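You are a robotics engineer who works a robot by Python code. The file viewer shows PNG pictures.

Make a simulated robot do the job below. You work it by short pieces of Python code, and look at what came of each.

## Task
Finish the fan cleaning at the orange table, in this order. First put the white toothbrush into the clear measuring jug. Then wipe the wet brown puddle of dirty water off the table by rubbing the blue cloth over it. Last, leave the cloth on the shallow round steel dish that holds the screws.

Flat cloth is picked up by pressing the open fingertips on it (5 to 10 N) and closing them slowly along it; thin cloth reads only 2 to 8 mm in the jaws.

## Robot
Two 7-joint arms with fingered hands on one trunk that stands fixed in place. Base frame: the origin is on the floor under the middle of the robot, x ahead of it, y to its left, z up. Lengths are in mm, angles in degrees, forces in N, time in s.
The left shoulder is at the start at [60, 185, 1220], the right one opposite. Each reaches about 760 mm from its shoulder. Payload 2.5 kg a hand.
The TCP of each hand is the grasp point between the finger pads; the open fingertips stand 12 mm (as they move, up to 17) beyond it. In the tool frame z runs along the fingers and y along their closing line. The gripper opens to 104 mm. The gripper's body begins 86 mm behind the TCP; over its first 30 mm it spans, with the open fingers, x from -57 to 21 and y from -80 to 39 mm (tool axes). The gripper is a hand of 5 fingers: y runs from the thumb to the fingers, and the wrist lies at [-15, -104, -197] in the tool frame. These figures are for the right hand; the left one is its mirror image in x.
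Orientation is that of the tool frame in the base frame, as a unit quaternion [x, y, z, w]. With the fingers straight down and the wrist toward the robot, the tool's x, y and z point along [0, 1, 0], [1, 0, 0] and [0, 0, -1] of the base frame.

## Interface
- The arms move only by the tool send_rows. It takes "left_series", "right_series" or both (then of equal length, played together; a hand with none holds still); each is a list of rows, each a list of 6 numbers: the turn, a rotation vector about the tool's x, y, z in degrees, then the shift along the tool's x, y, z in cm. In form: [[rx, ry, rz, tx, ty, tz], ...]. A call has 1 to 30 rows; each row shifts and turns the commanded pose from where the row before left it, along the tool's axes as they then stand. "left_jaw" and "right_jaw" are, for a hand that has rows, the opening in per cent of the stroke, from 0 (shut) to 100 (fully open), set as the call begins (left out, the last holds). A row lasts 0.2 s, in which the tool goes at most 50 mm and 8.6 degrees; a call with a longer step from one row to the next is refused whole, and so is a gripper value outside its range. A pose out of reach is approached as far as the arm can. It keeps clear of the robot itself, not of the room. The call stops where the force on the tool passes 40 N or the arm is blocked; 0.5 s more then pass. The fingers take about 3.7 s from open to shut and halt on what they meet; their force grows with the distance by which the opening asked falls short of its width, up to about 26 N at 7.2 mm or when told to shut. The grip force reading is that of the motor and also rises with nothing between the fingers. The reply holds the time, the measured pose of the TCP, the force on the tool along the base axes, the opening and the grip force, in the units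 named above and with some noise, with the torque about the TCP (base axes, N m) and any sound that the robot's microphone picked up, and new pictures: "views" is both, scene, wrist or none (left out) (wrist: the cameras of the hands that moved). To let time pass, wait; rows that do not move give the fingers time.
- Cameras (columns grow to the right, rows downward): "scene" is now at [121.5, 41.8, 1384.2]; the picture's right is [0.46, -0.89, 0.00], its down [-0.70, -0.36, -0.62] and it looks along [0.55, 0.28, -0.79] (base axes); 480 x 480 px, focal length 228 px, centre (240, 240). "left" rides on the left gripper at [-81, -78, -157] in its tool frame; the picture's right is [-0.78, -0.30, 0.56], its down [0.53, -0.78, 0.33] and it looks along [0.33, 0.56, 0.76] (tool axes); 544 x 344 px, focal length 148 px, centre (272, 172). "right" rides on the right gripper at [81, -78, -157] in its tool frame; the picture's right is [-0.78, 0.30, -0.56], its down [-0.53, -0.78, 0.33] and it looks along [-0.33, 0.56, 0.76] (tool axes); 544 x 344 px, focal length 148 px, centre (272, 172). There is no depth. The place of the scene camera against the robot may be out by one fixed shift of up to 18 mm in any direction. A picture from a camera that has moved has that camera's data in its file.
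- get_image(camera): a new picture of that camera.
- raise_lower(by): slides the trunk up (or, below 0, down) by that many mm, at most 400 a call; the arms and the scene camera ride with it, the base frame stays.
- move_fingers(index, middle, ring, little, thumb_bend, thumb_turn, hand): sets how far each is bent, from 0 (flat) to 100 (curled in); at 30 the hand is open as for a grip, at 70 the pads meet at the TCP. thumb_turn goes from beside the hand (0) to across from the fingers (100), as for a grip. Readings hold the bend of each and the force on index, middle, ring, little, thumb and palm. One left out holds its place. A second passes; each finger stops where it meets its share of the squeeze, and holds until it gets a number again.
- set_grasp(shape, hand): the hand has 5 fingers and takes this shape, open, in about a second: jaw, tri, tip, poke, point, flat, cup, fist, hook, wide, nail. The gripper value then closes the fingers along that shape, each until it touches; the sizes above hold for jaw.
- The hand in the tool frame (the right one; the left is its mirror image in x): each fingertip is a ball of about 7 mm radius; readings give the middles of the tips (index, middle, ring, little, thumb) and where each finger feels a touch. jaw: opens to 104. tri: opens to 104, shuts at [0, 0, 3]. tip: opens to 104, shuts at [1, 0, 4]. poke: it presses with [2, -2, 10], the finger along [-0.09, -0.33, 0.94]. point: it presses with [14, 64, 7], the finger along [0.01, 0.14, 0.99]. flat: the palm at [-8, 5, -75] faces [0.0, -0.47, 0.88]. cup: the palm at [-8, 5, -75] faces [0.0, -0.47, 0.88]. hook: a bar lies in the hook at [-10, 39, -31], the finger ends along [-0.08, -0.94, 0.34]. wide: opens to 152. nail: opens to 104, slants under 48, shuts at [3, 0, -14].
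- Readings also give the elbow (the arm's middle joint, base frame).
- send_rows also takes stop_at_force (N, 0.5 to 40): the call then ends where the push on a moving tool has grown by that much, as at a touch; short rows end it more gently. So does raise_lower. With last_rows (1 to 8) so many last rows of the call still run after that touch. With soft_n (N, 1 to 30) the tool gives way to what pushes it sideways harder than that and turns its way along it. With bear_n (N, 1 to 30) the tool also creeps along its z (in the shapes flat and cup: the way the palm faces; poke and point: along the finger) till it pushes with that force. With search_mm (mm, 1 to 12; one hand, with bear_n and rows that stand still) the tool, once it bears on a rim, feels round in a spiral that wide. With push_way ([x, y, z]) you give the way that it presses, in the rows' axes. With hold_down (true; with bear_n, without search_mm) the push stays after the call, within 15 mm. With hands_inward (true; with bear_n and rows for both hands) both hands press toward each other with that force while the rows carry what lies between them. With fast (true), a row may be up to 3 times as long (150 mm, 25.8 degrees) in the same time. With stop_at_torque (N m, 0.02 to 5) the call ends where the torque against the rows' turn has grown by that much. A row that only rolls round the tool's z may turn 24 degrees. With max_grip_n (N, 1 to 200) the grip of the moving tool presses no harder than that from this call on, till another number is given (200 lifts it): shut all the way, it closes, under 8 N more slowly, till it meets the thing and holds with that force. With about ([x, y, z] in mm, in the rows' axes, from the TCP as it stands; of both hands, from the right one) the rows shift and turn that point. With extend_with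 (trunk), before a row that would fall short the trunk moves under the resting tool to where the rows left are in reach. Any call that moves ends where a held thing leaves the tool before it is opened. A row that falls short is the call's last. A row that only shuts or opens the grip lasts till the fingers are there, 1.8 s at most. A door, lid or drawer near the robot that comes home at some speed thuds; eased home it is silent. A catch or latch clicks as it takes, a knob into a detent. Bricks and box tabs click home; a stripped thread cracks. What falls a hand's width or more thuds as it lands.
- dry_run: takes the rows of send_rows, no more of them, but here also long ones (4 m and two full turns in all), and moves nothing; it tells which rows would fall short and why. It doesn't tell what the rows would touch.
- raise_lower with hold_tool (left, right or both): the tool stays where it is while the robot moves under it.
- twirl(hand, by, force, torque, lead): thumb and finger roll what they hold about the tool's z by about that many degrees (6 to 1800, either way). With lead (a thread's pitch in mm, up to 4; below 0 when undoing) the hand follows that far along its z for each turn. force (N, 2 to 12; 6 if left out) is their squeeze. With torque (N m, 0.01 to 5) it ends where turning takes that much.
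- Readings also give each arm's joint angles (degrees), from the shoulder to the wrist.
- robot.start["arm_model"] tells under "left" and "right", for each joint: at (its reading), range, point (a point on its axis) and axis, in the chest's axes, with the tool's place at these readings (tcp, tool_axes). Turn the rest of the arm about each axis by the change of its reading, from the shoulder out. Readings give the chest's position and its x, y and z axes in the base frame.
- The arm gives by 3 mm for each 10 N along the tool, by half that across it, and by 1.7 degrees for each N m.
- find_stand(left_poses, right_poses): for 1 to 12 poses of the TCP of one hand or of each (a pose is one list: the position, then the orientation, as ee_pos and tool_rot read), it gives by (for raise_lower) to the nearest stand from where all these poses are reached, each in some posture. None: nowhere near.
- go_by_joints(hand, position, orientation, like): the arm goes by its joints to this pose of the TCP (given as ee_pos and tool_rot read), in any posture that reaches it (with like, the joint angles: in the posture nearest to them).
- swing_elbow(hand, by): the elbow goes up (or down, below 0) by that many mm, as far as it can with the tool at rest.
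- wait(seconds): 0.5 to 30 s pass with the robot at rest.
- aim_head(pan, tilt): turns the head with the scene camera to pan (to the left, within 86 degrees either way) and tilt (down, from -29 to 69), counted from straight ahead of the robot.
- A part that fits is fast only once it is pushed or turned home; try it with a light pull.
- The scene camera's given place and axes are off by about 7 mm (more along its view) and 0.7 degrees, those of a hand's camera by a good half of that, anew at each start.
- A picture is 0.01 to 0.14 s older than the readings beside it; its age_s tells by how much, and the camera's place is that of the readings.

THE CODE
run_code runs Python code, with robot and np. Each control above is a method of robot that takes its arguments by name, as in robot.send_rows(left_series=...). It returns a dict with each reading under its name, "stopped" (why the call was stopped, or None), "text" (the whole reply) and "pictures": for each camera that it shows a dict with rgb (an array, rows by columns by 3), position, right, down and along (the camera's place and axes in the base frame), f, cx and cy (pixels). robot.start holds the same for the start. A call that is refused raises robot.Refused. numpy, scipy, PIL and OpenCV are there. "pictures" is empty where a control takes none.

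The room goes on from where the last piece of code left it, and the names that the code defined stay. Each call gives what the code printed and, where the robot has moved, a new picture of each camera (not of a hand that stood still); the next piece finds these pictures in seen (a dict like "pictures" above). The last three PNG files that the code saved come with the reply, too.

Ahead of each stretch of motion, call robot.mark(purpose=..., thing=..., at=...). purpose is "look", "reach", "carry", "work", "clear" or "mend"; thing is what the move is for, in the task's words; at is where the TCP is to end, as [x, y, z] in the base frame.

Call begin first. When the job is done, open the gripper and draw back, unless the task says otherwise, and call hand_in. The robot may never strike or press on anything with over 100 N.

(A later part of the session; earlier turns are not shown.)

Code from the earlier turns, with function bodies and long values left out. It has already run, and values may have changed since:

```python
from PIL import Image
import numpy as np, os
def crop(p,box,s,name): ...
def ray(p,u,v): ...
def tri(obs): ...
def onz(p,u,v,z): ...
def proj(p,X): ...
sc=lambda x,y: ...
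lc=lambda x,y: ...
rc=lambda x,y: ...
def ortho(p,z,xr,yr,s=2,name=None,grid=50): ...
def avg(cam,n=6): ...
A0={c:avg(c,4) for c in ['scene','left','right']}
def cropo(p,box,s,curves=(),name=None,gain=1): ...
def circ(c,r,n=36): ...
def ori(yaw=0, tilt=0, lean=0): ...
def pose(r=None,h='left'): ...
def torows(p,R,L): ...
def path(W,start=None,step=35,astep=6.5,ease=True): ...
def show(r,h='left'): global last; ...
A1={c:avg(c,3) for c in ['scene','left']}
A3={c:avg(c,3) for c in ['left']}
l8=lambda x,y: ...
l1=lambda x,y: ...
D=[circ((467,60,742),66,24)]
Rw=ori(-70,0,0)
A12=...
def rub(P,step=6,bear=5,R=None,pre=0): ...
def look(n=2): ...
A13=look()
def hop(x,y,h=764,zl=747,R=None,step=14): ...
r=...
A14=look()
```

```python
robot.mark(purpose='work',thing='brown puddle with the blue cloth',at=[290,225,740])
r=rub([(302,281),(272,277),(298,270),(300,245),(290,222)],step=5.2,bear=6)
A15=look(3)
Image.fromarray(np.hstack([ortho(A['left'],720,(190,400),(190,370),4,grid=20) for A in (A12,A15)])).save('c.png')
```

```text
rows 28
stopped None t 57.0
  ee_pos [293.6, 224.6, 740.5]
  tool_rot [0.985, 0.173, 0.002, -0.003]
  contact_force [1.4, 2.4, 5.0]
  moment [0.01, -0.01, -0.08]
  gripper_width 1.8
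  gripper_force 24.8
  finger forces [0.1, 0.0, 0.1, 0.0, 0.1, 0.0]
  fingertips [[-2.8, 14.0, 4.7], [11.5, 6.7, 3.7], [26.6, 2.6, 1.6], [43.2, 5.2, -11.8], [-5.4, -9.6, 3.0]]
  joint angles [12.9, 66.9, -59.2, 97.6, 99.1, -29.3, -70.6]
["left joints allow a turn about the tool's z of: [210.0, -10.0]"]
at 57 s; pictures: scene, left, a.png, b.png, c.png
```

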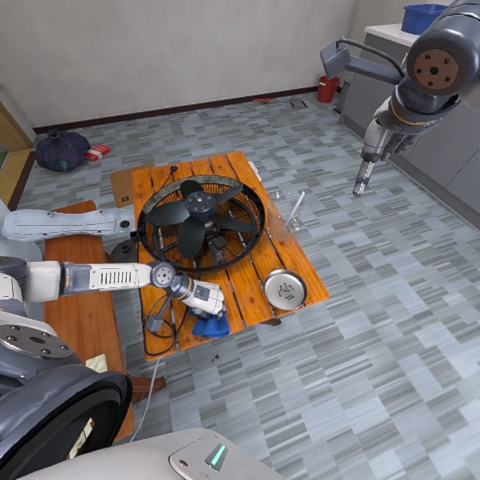

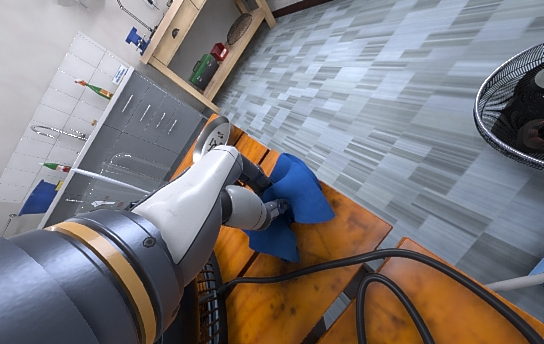

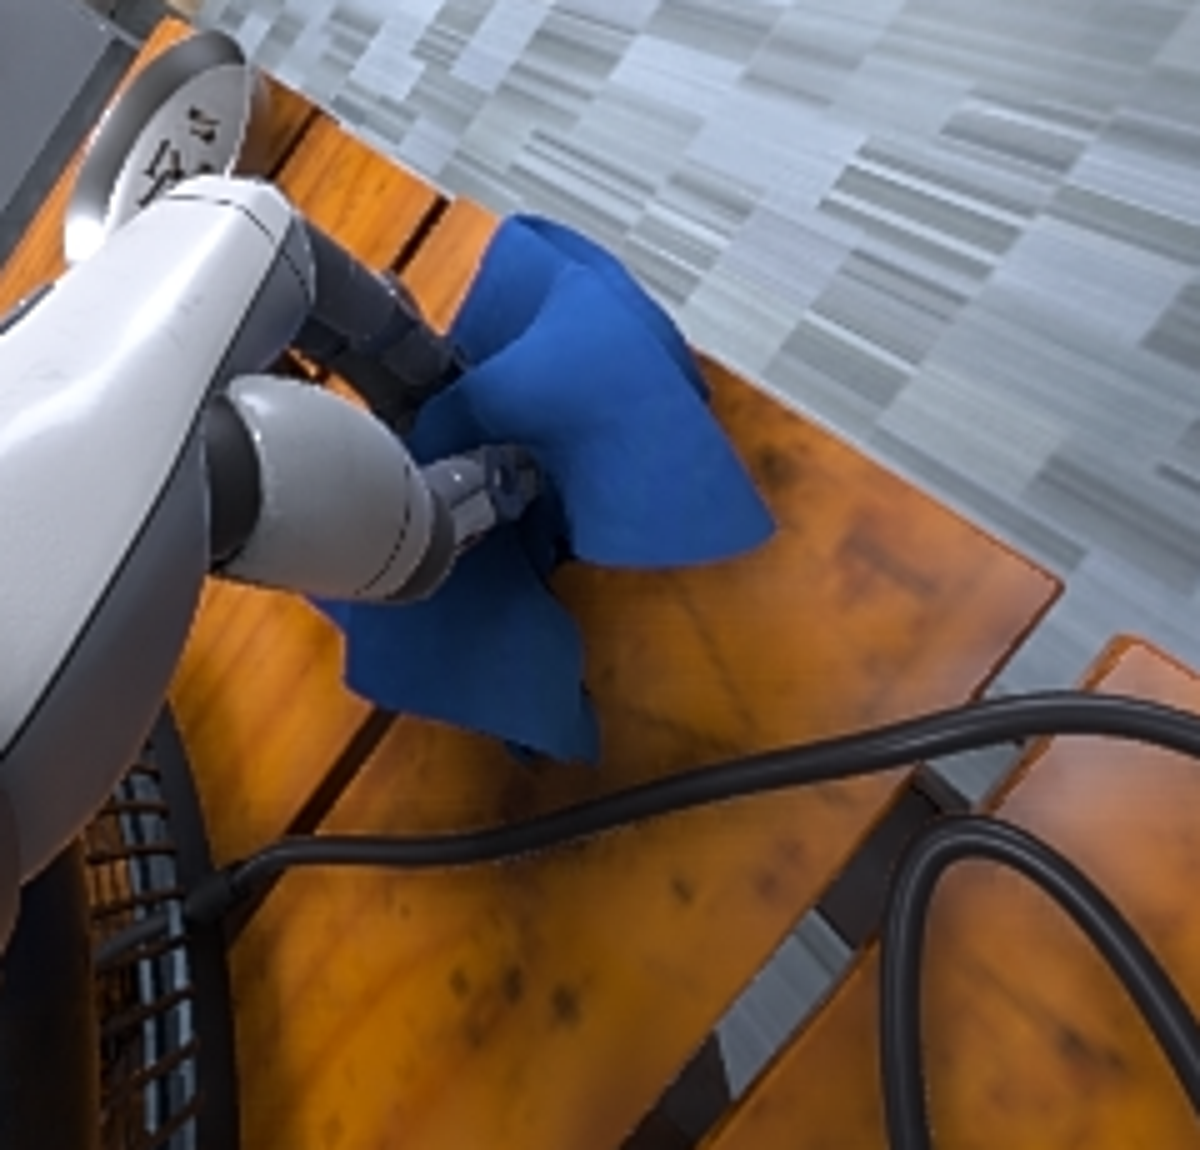

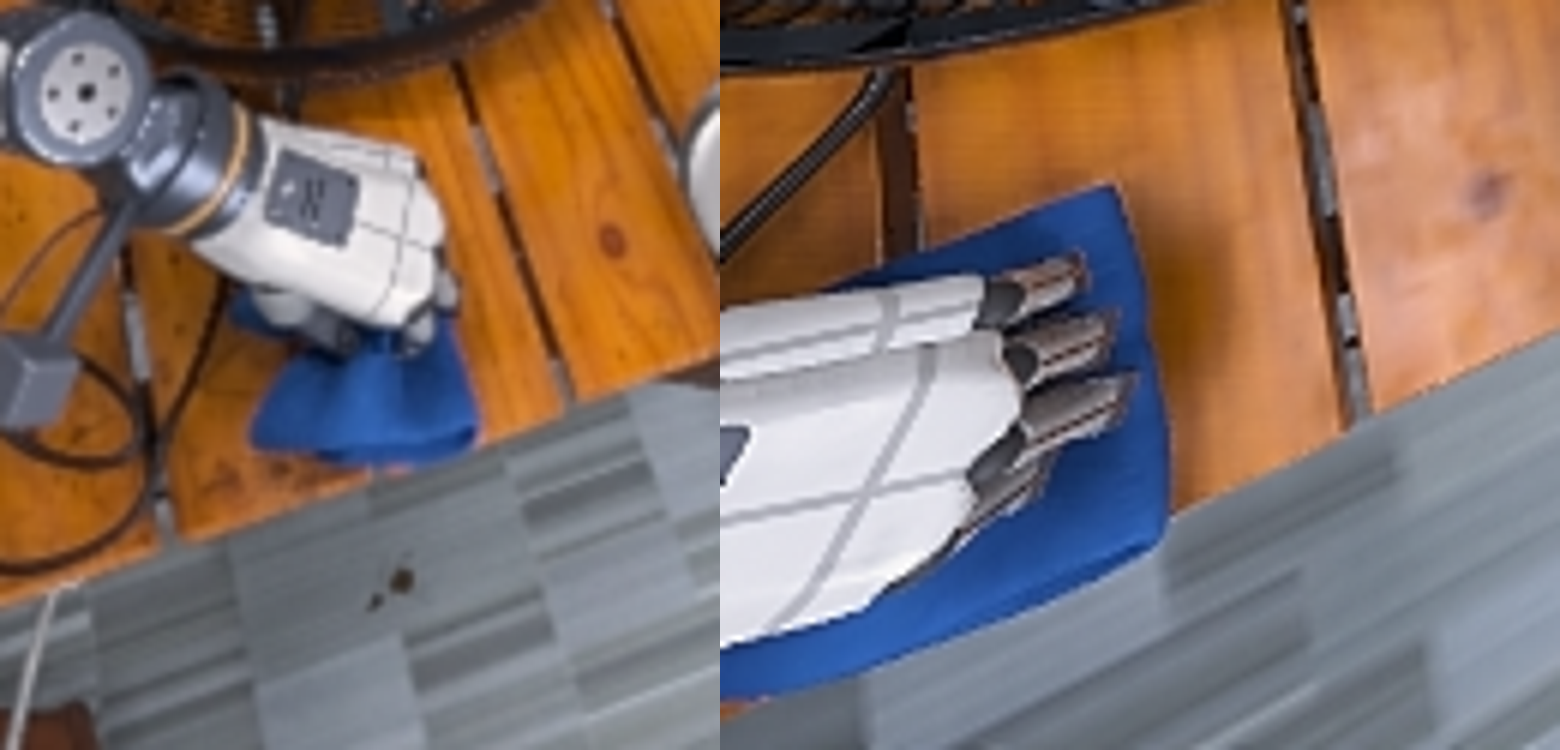

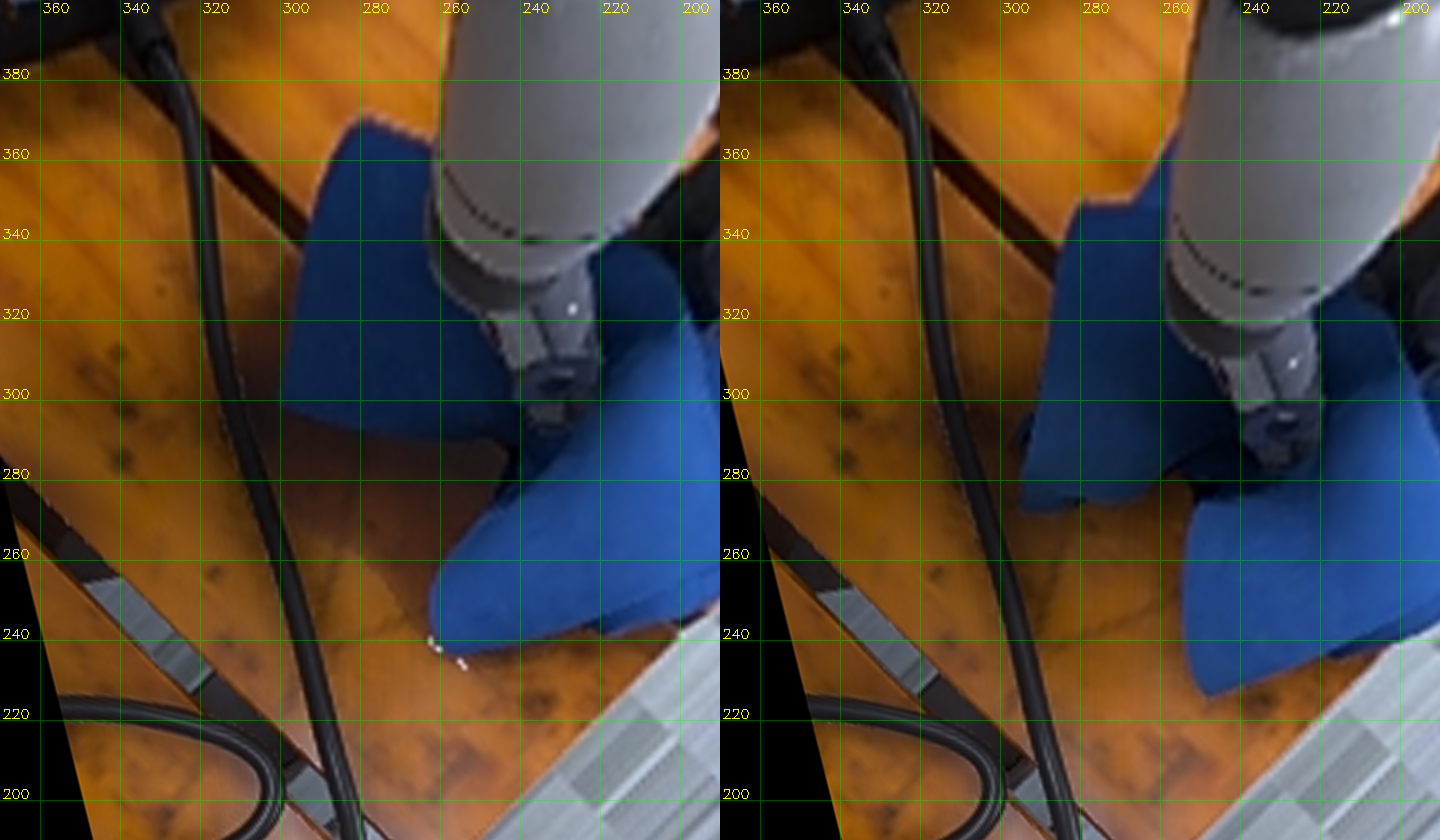

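```python
robot.mark(purpose='carry',thing='blue cloth',at=[464,56,755])
rows,L=path([((304,216,775),Rw),((410,112,800),ori(-64))],step=20)
r=robot.send_rows(left_series=rows);show(r)
A16={c:avg(c,4) for c in ['scene','left','right']}
cropo(A16['left'],(180,100,460,344),5,D,'a.png')
Image.fromarray(np.hstack([cropo(A16['scene'],(150,240,330,385),5,D),cropo(A16['right'],(0,199,220,344),5,D)])).save('b.png')
Image.fromarray(np.hstack([ortho(A,720,(190,400),(170,350),3.5,grid=20) for A in (A0['scene'],A16['scene'],A16['left'])])).save('c.png')
```

```text
stopped None t 59.9
  ee_pos [409.1, 110.3, 799.1]
  tool_rot [0.975, 0.224, 0.0, 0.001]
  contact_force [0.4, 0.6, 0.1]
  moment [-0.03, -0.01, -0.14]
  gripper_width 1.8
  gripper_force 26.1
  finger forces [0.1, 0.0, 0.0, 0.0, 0.1, 0.1]
  fingertips [[-2.8, 14.0, 4.7], [11.5, 6.7, 3.7], [26.6, 2.6, 1.6], [43.2, 5.2, -11.8], [-5.4, -9.6, 3.0]]
  joint angles [33.3, 46.2, -59.7, 94.7, 71.3, -45.2, -31.5]
["left joints allow a turn about the tool's z of: [150.0, -150.0]"]
at 60 s; pictures: scene, left, a.png, b.png, c.png
```

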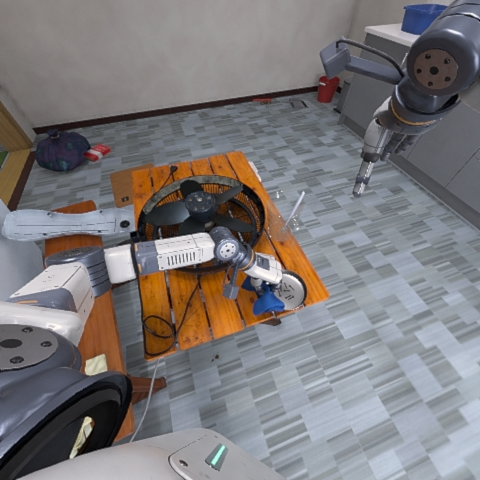

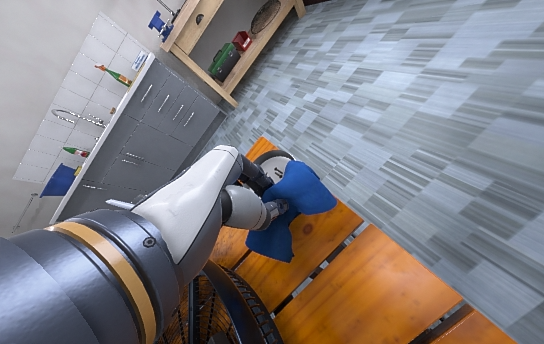

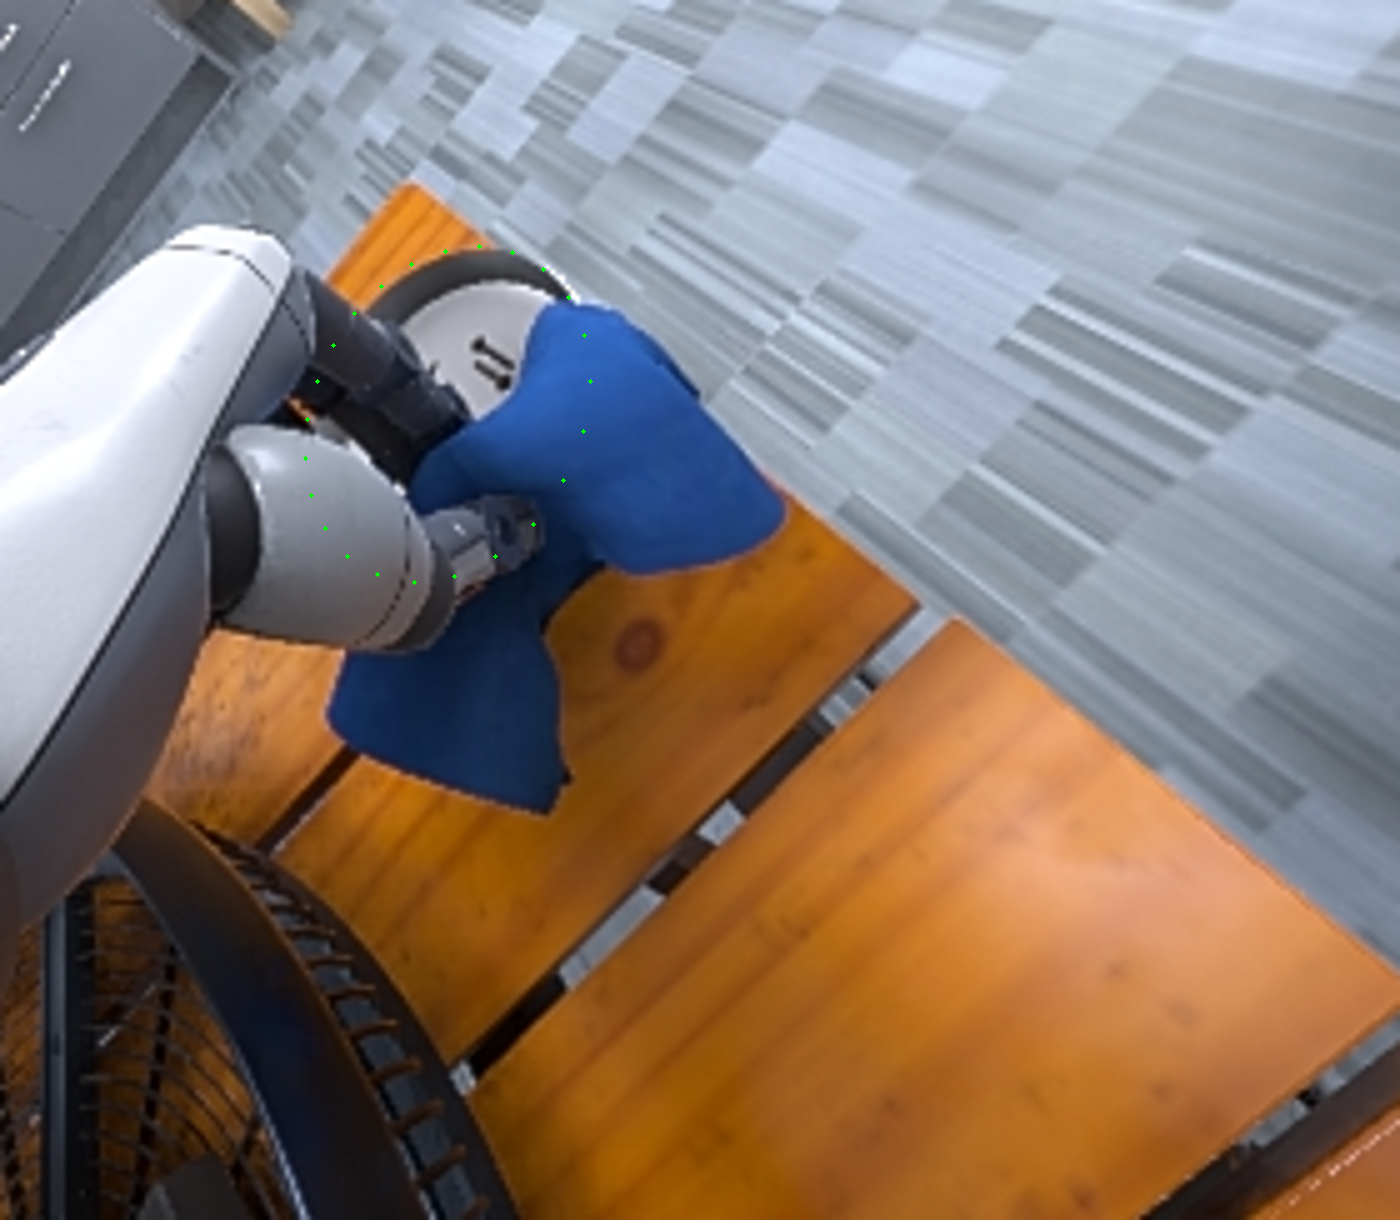

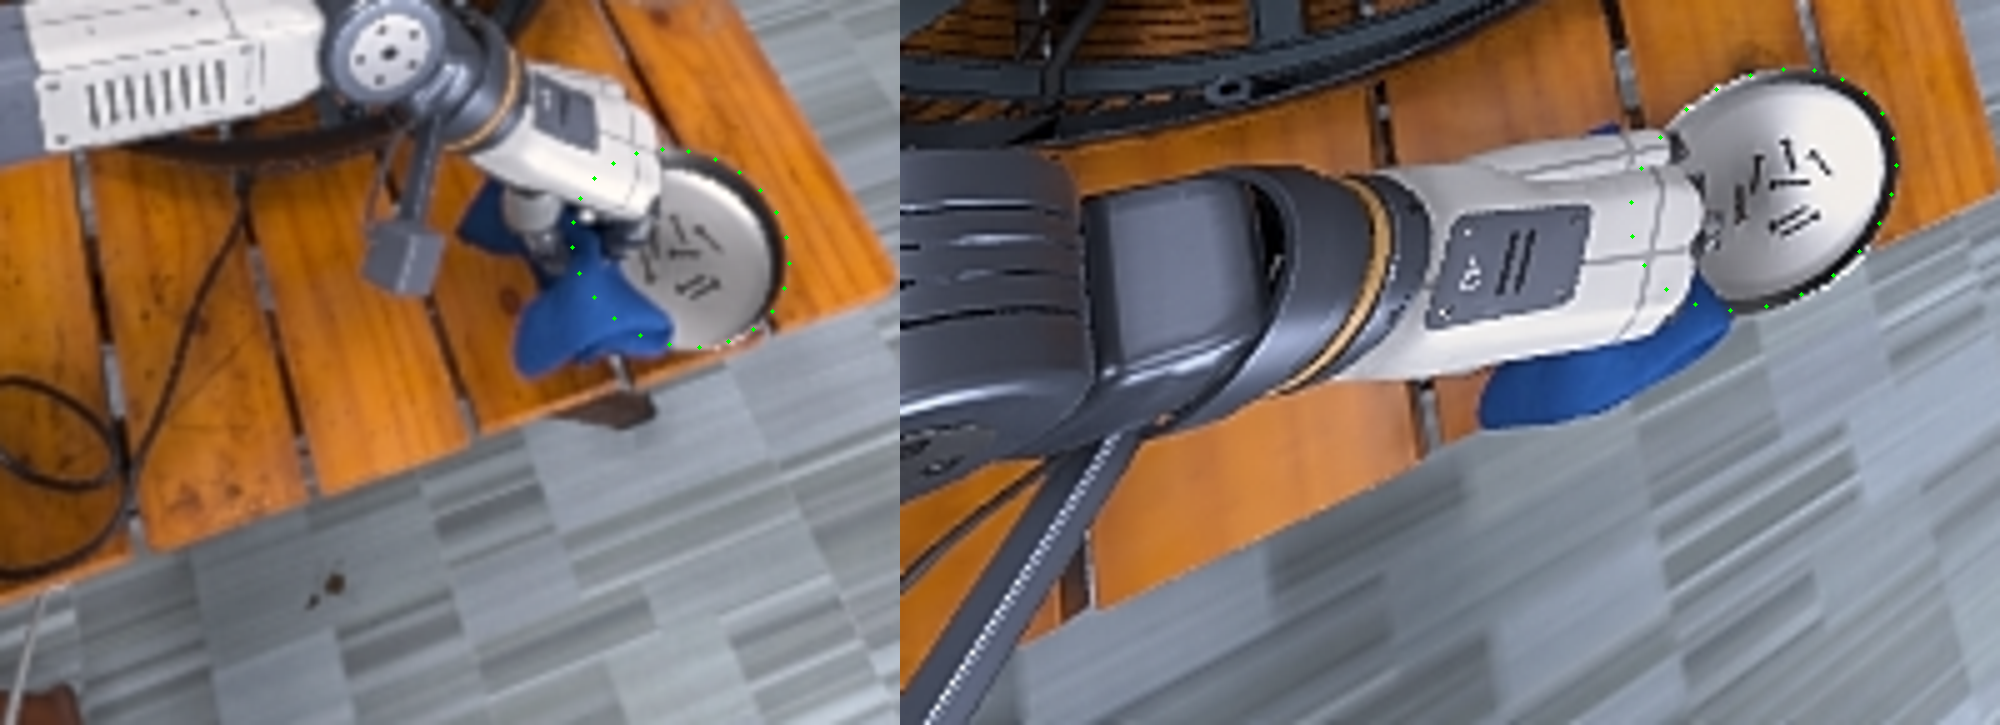

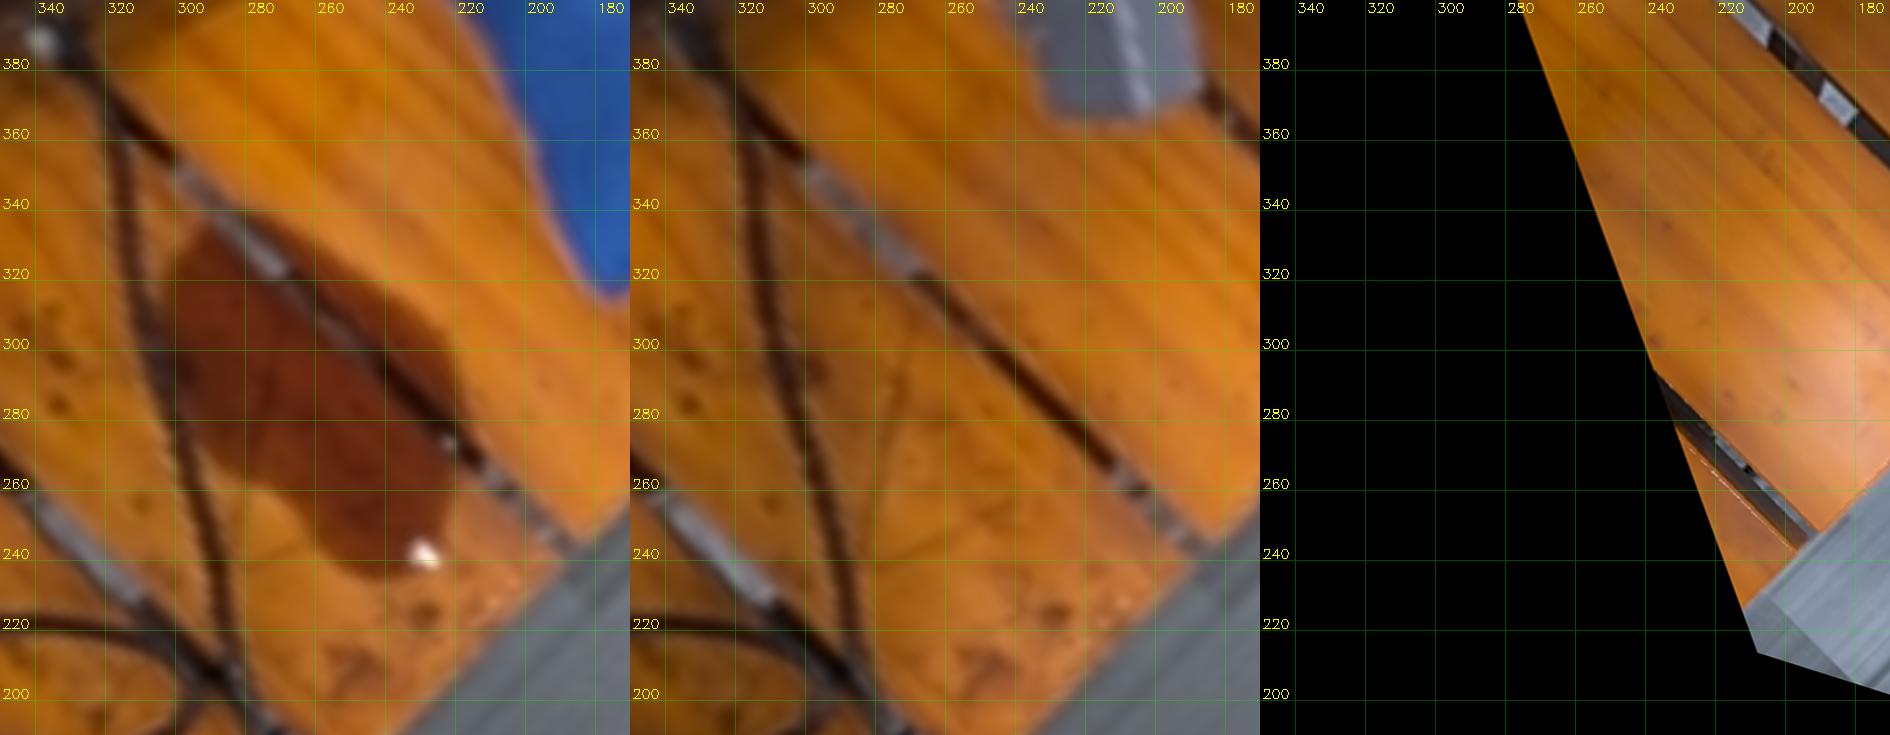

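```python
l6=lambda x,y:(A16['left'],180+x/5,100+y/5)
s6=lambda x,y:(A16['scene'],150+x/5,240+y/5)
r6=lambda x,y:(A16['right'],(x-900)/5,199+y/5)
p,R=pose()
for k,o in {'NL':[l6(785,510),s6(525,375),r6(1485,425)],'NR':[l6(560,303),s6(672,330),r6(1730,318)],'FL':[l6(548,812),s6(460,237)],'Fm':[l6(328,715),s6(495,180)],'Nb':[l6(698,395),s6(595,362)]}.items():
    x,e=tri(o);print(k,x,e,R.inv().apply(x-p).round())
# refine dish rim from right + left cameras
from scipy.optimize import least_squares
obs=[l8(410,257),l8(470,272),l8(518,350),l8(508,440),l8(440,516),l8(360,540),l8(290,510),l8(262,455),l1(1060,132),l1(1128,190),l1(1090,295),l1(950,420),l1(760,478),l1(700,415),l1(740,310),l1(870,195)]
f=lambda q:[np.linalg.norm(onz(c,u,v,742)[:2]-q[:2])-q[2] for c,u,v in obs]
s=least_squares(f,[467,60,66]);print(s.x,np.round(s.fun,1))
```

```text
NL [339.3 108.5 766.9] [0.9, 1.4, 0.6] [-64. -29.  32.]
NR [401.2  43.1 766.6] [1.6, 1.7, 1.2] [-36.  57.  33.]
FL [402.4 180.9 758.5] [2.7, 2.7] [ 25. -67.  40.]
Fm [397.9 156.9 851.4] [0.6, 0.6] [ 10. -47. -52.]
Nb [361.1  76.8 767. ] [3.1, 3.1] [-58.   9.  32.]
[463.23161694  62.13394104  67.92765602] [-1.5 -1.8 -0.1  2.9  1.  -1.  -2.  -1.1  0.6 -0.7 -0.2  0.   0.2 -0.5
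  2.3  1.8]
at 60 s; pictures: none, as the robot has not moved
```

```python
robot.mark(purpose='carry',thing='blue cloth',at=[467,56,752])
Rd=ori(-60)
rows,L=path([((460,62,797),Rd),((467,56,768),Rd)],step=18)
r=robot.send_rows(left_series=rows);show(r)
cmd=L[-1];rows,L=path([((467,56,752),Rd)],start=cmd,step=4.1,ease=False)
r=robot.send_rows(left_series=rows,stop_at_force=2.5);show(r)
def look2():
    A={c:avg(c,3) for c in ['scene','left','right']}
    cropo(A['left'],(180,100,400,300),5,D,'a.png')
    Image.fromarray(np.hstack([cropo(A['scene'],(235,240,335,340),7,D),cropo(A['right'],(120,190,220,290),7,D)])).save('b.png')
    return A
A17=look2()
```

```text
stopped None t 61.9
  ee_pos [466.7, 56.9, 766.3]
  tool_rot [0.965, 0.261, -0.002, 0.001]
  contact_force [0.8, -0.7, -0.5]
  moment [-0.02, 0.01, -0.09]
  gripper_width 1.8
  gripper_force 25.6
  finger forces [0.0, 0.0, 0.0, 0.1, 0.0, 0.0]
  fingertips [[-2.8, 14.0, 4.7], [10.6, 7.5, 4.3], [26.6, 2.6, 1.6], [43.2, 5.2, -11.8], [-5.4, -9.6, 3.0]]
  joint angles [38.8, 28.3, -61.2, 73.2, 67.2, -44.1, -31.5]
["left joints allow a turn about the tool's z of: [50.0, -120.0]"]
stopped None t 63.6
  ee_pos [466.0, 56.2, 751.1]
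  tool_rot [0.966, 0.26, -0.002, 0.0]
  contact_force [-0.7, -0.1, 1.0]
  moment [-0.05, -0.02, -0.15]
  gripper_width 1.8
  gripper_force 26.1
  finger forces [0.0, 0.0, 0.0, 0.1, 0.0, 0.0]
  fingertips [[-2.8, 14.0, 4.7], [11.4, 8.8, 3.4], [26.6, 2.6, 1.6], [43.2, 5.2, -11.8], [-5.4, -9.6, 3.0]]
  joint angles [38.0, 26.6, -61.3, 69.6, 68.0, -42.3, -34.3]
["left joints allow a turn about the tool's z of: [40.0, -110.0]"]
at 64 s; pictures: scene, left, a.png, b.png
```

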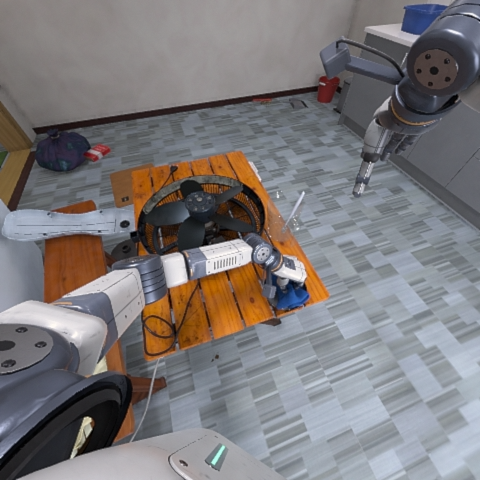

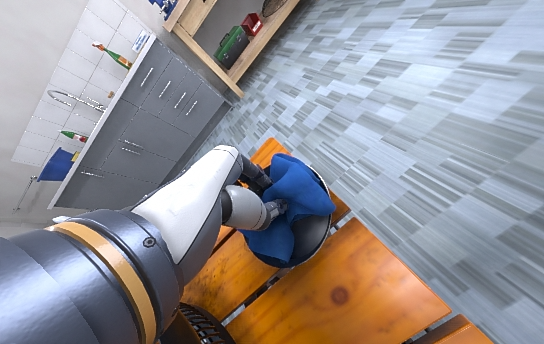

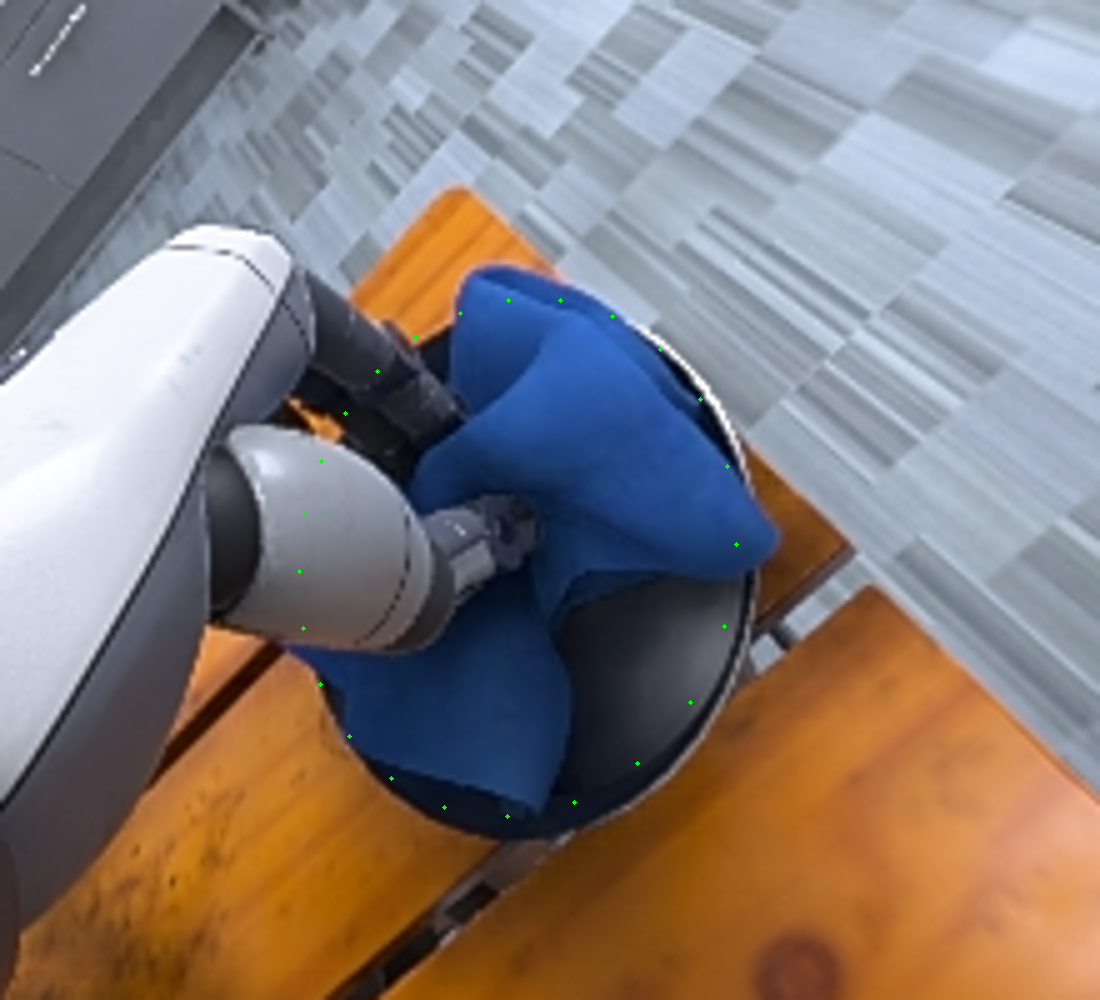

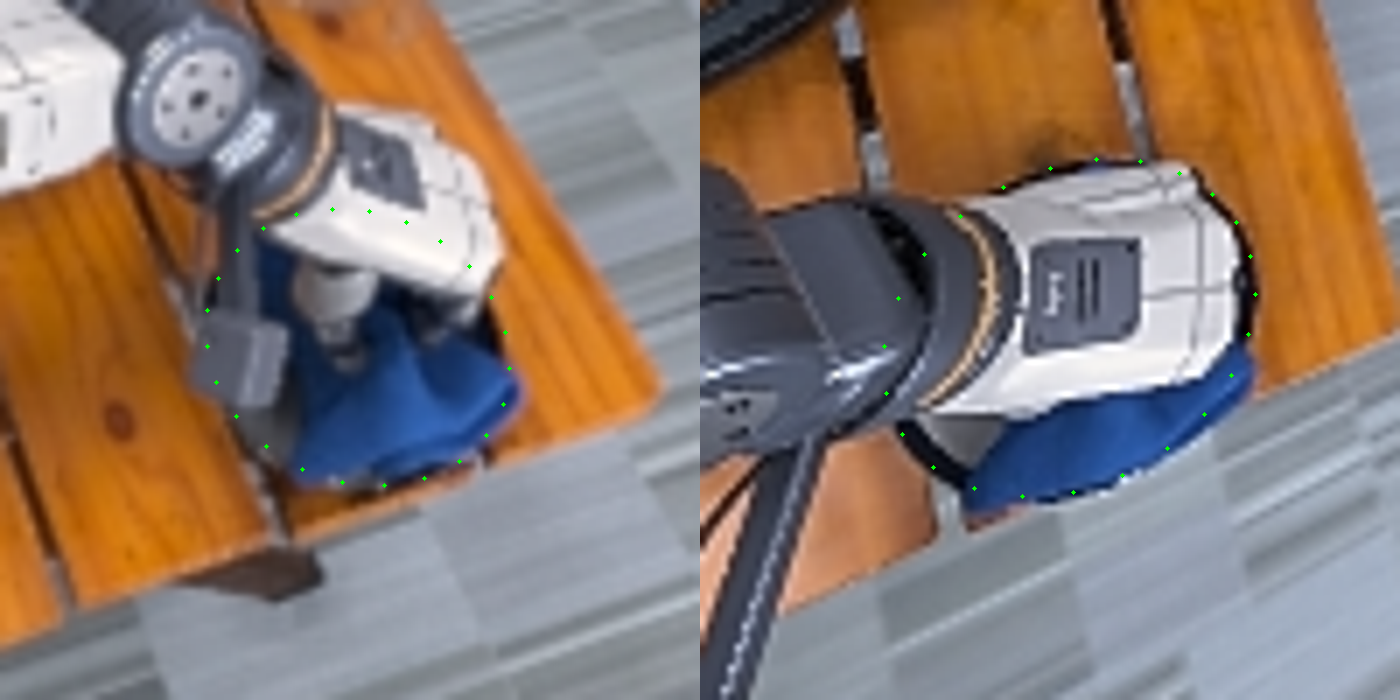

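```python
robot.mark(purpose='clear',thing='blue cloth',at=[466,58,815])
cmd=L[-1]
L=[((467,56,z),Rd) for z in (752,752,753,755,758,763,771,782,795,807,815)]
r=robot.send_rows(left_series=torows(*cmd,L),left_jaw=55);show(r)
A18=look2()
```

```text
stopped None t 67.2
  ee_pos [466.2, 57.0, 813.7]
  tool_rot [0.965, 0.262, -0.003, 0.001]
  contact_force [0.6, -0.9, 0.0]
  moment [0.03, -0.02, -0.01]
  gripper_width 57.7
  gripper_force 0.2
  finger forces [0.0, 0.0, 0.1, 0.0, 0.0, 0.1]
  fingertips [[-5.7, 36.1, 3.9], [10.9, 35.8, 4.1], [26.9, 36.4, -0.3], [43.0, 37.4, -11.7], [0.1, -36.9, 3.0]]
  joint angles [42.3, 32.7, -61.4, 83.1, 65.8, -49.3, -23.1]
["left joints allow a turn about the tool's z of: [70.0, -130.0]"]
at 67 s; pictures: scene, left, a.png, b.png
```

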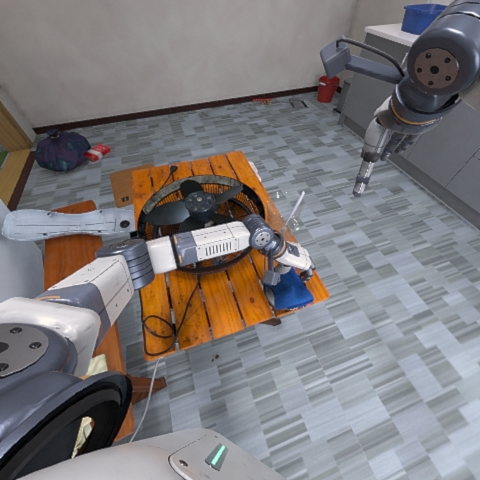

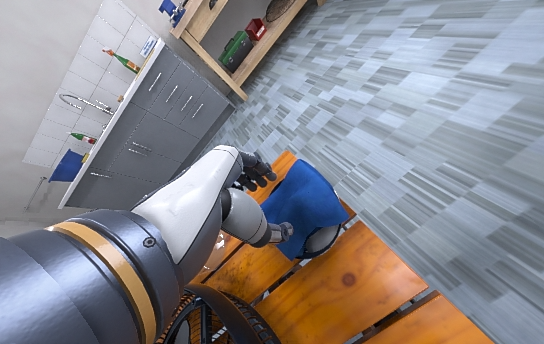

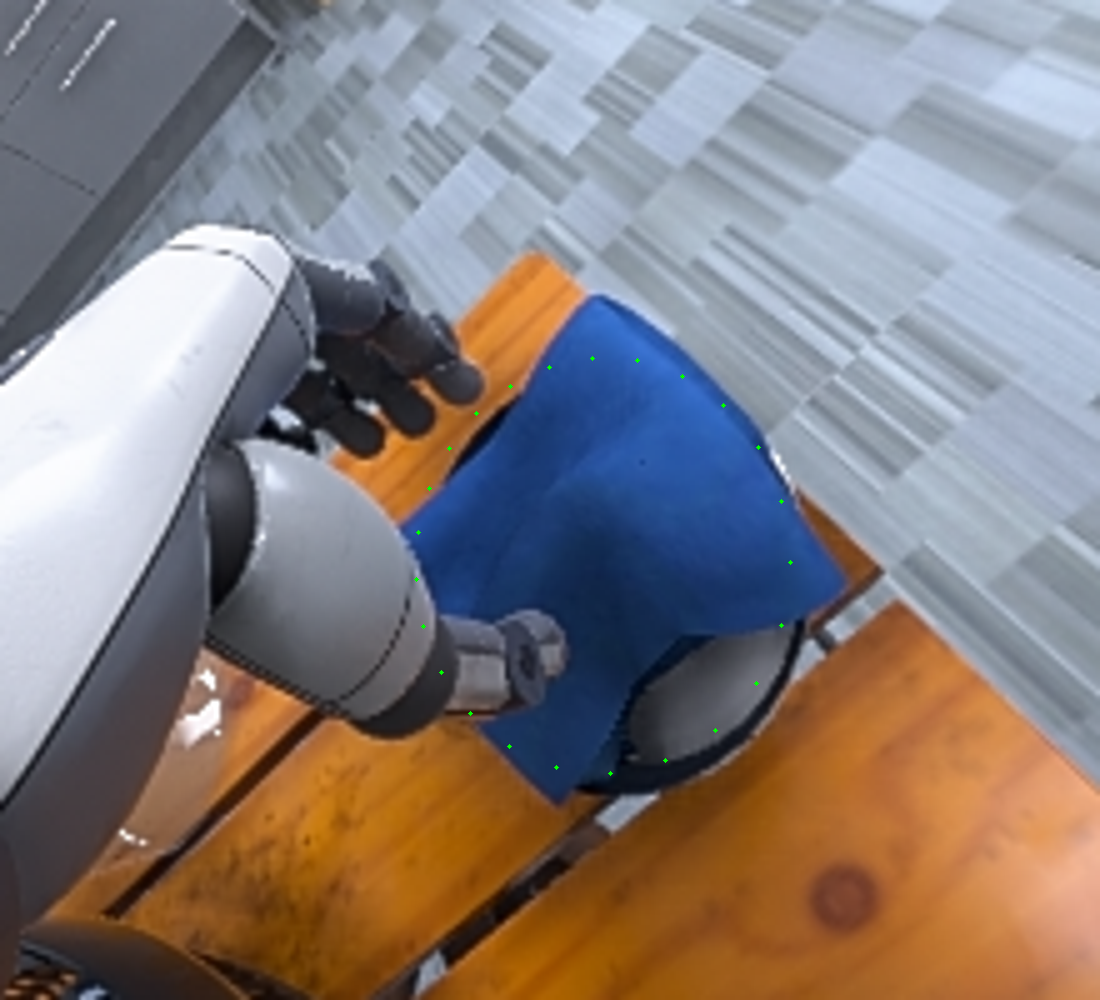

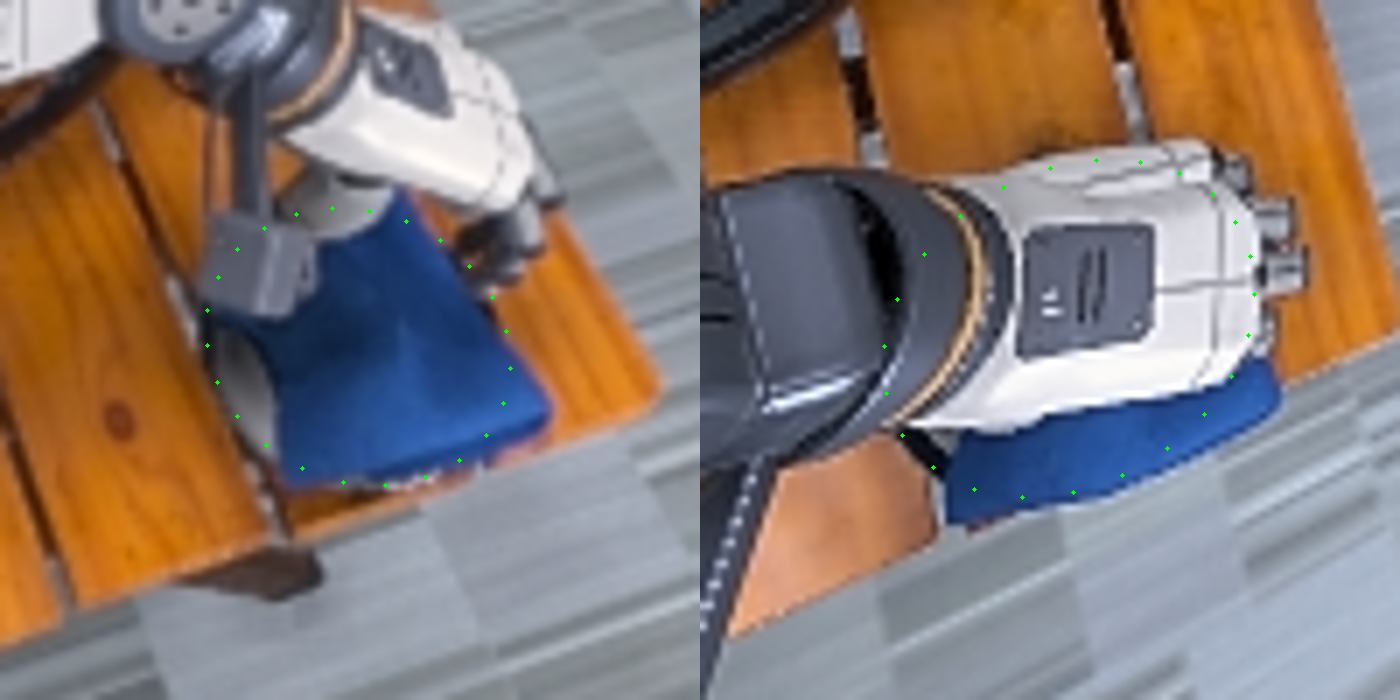

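```python
robot.mark(purpose='clear',thing='blue cloth',at=[350,230,950])
cmd=L[-1]
rows,L=path([((440,95,875),ori(-56)),((350,230,950),ori(-40))],start=cmd,step=35)
d=robot.dry_run(left_series=rows)['text'];print(d[:100])
if d.startswith('every'):
    r=robot.send_rows(left_series=rows,left_jaw=100);show(r)
A19={c:avg(c,4) for c in ['scene','left','right']}
Image.fromarray(np.hstack([cropo(A['scene'],(120,140,340,375),4) for A in (A0,A19)])).save('a.png')
Image.fromarray(np.hstack([cropo(A['right'],(60,100,240,300),5) for A in (A0,A19)])).save('b.png')
ortho(A19['left'],720,(170,580),(-60,380),2.8,'c.png',grid=50);
```

```text
every row is in reach
left fingertips at the last pose, as now bent (base frame): [[373.0, 202.0, 94
stopped None t 69.6
  ee_pos [347.5, 231.3, 947.5]
  tool_rot [0.906, 0.423, 0.001, 0.002]
  contact_force [-0.3, -1.6, 0.0]
  moment [0.01, -0.01, 0.03]
  gripper_width 100.8
  gripper_force 0.1
  finger forces [0.0, 0.1, 0.0, 0.0, 0.0, 0.0]
  fingertips [[-5.9, 57.7, 1.6], [10.8, 58.7, 4.3], [26.8, 60.6, 0.2], [42.7, 57.1, -18.5], [-0.2, -59.6, 2.3]]
  joint angles [28.0, 91.9, -47.5, 129.8, 78.2, -36.9, 0.6]
["left joints allow a turn about the tool's z of: [190.0, -130.0]"]
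at 70 s; pictures: scene, left, a.png, b.png, c.png
```

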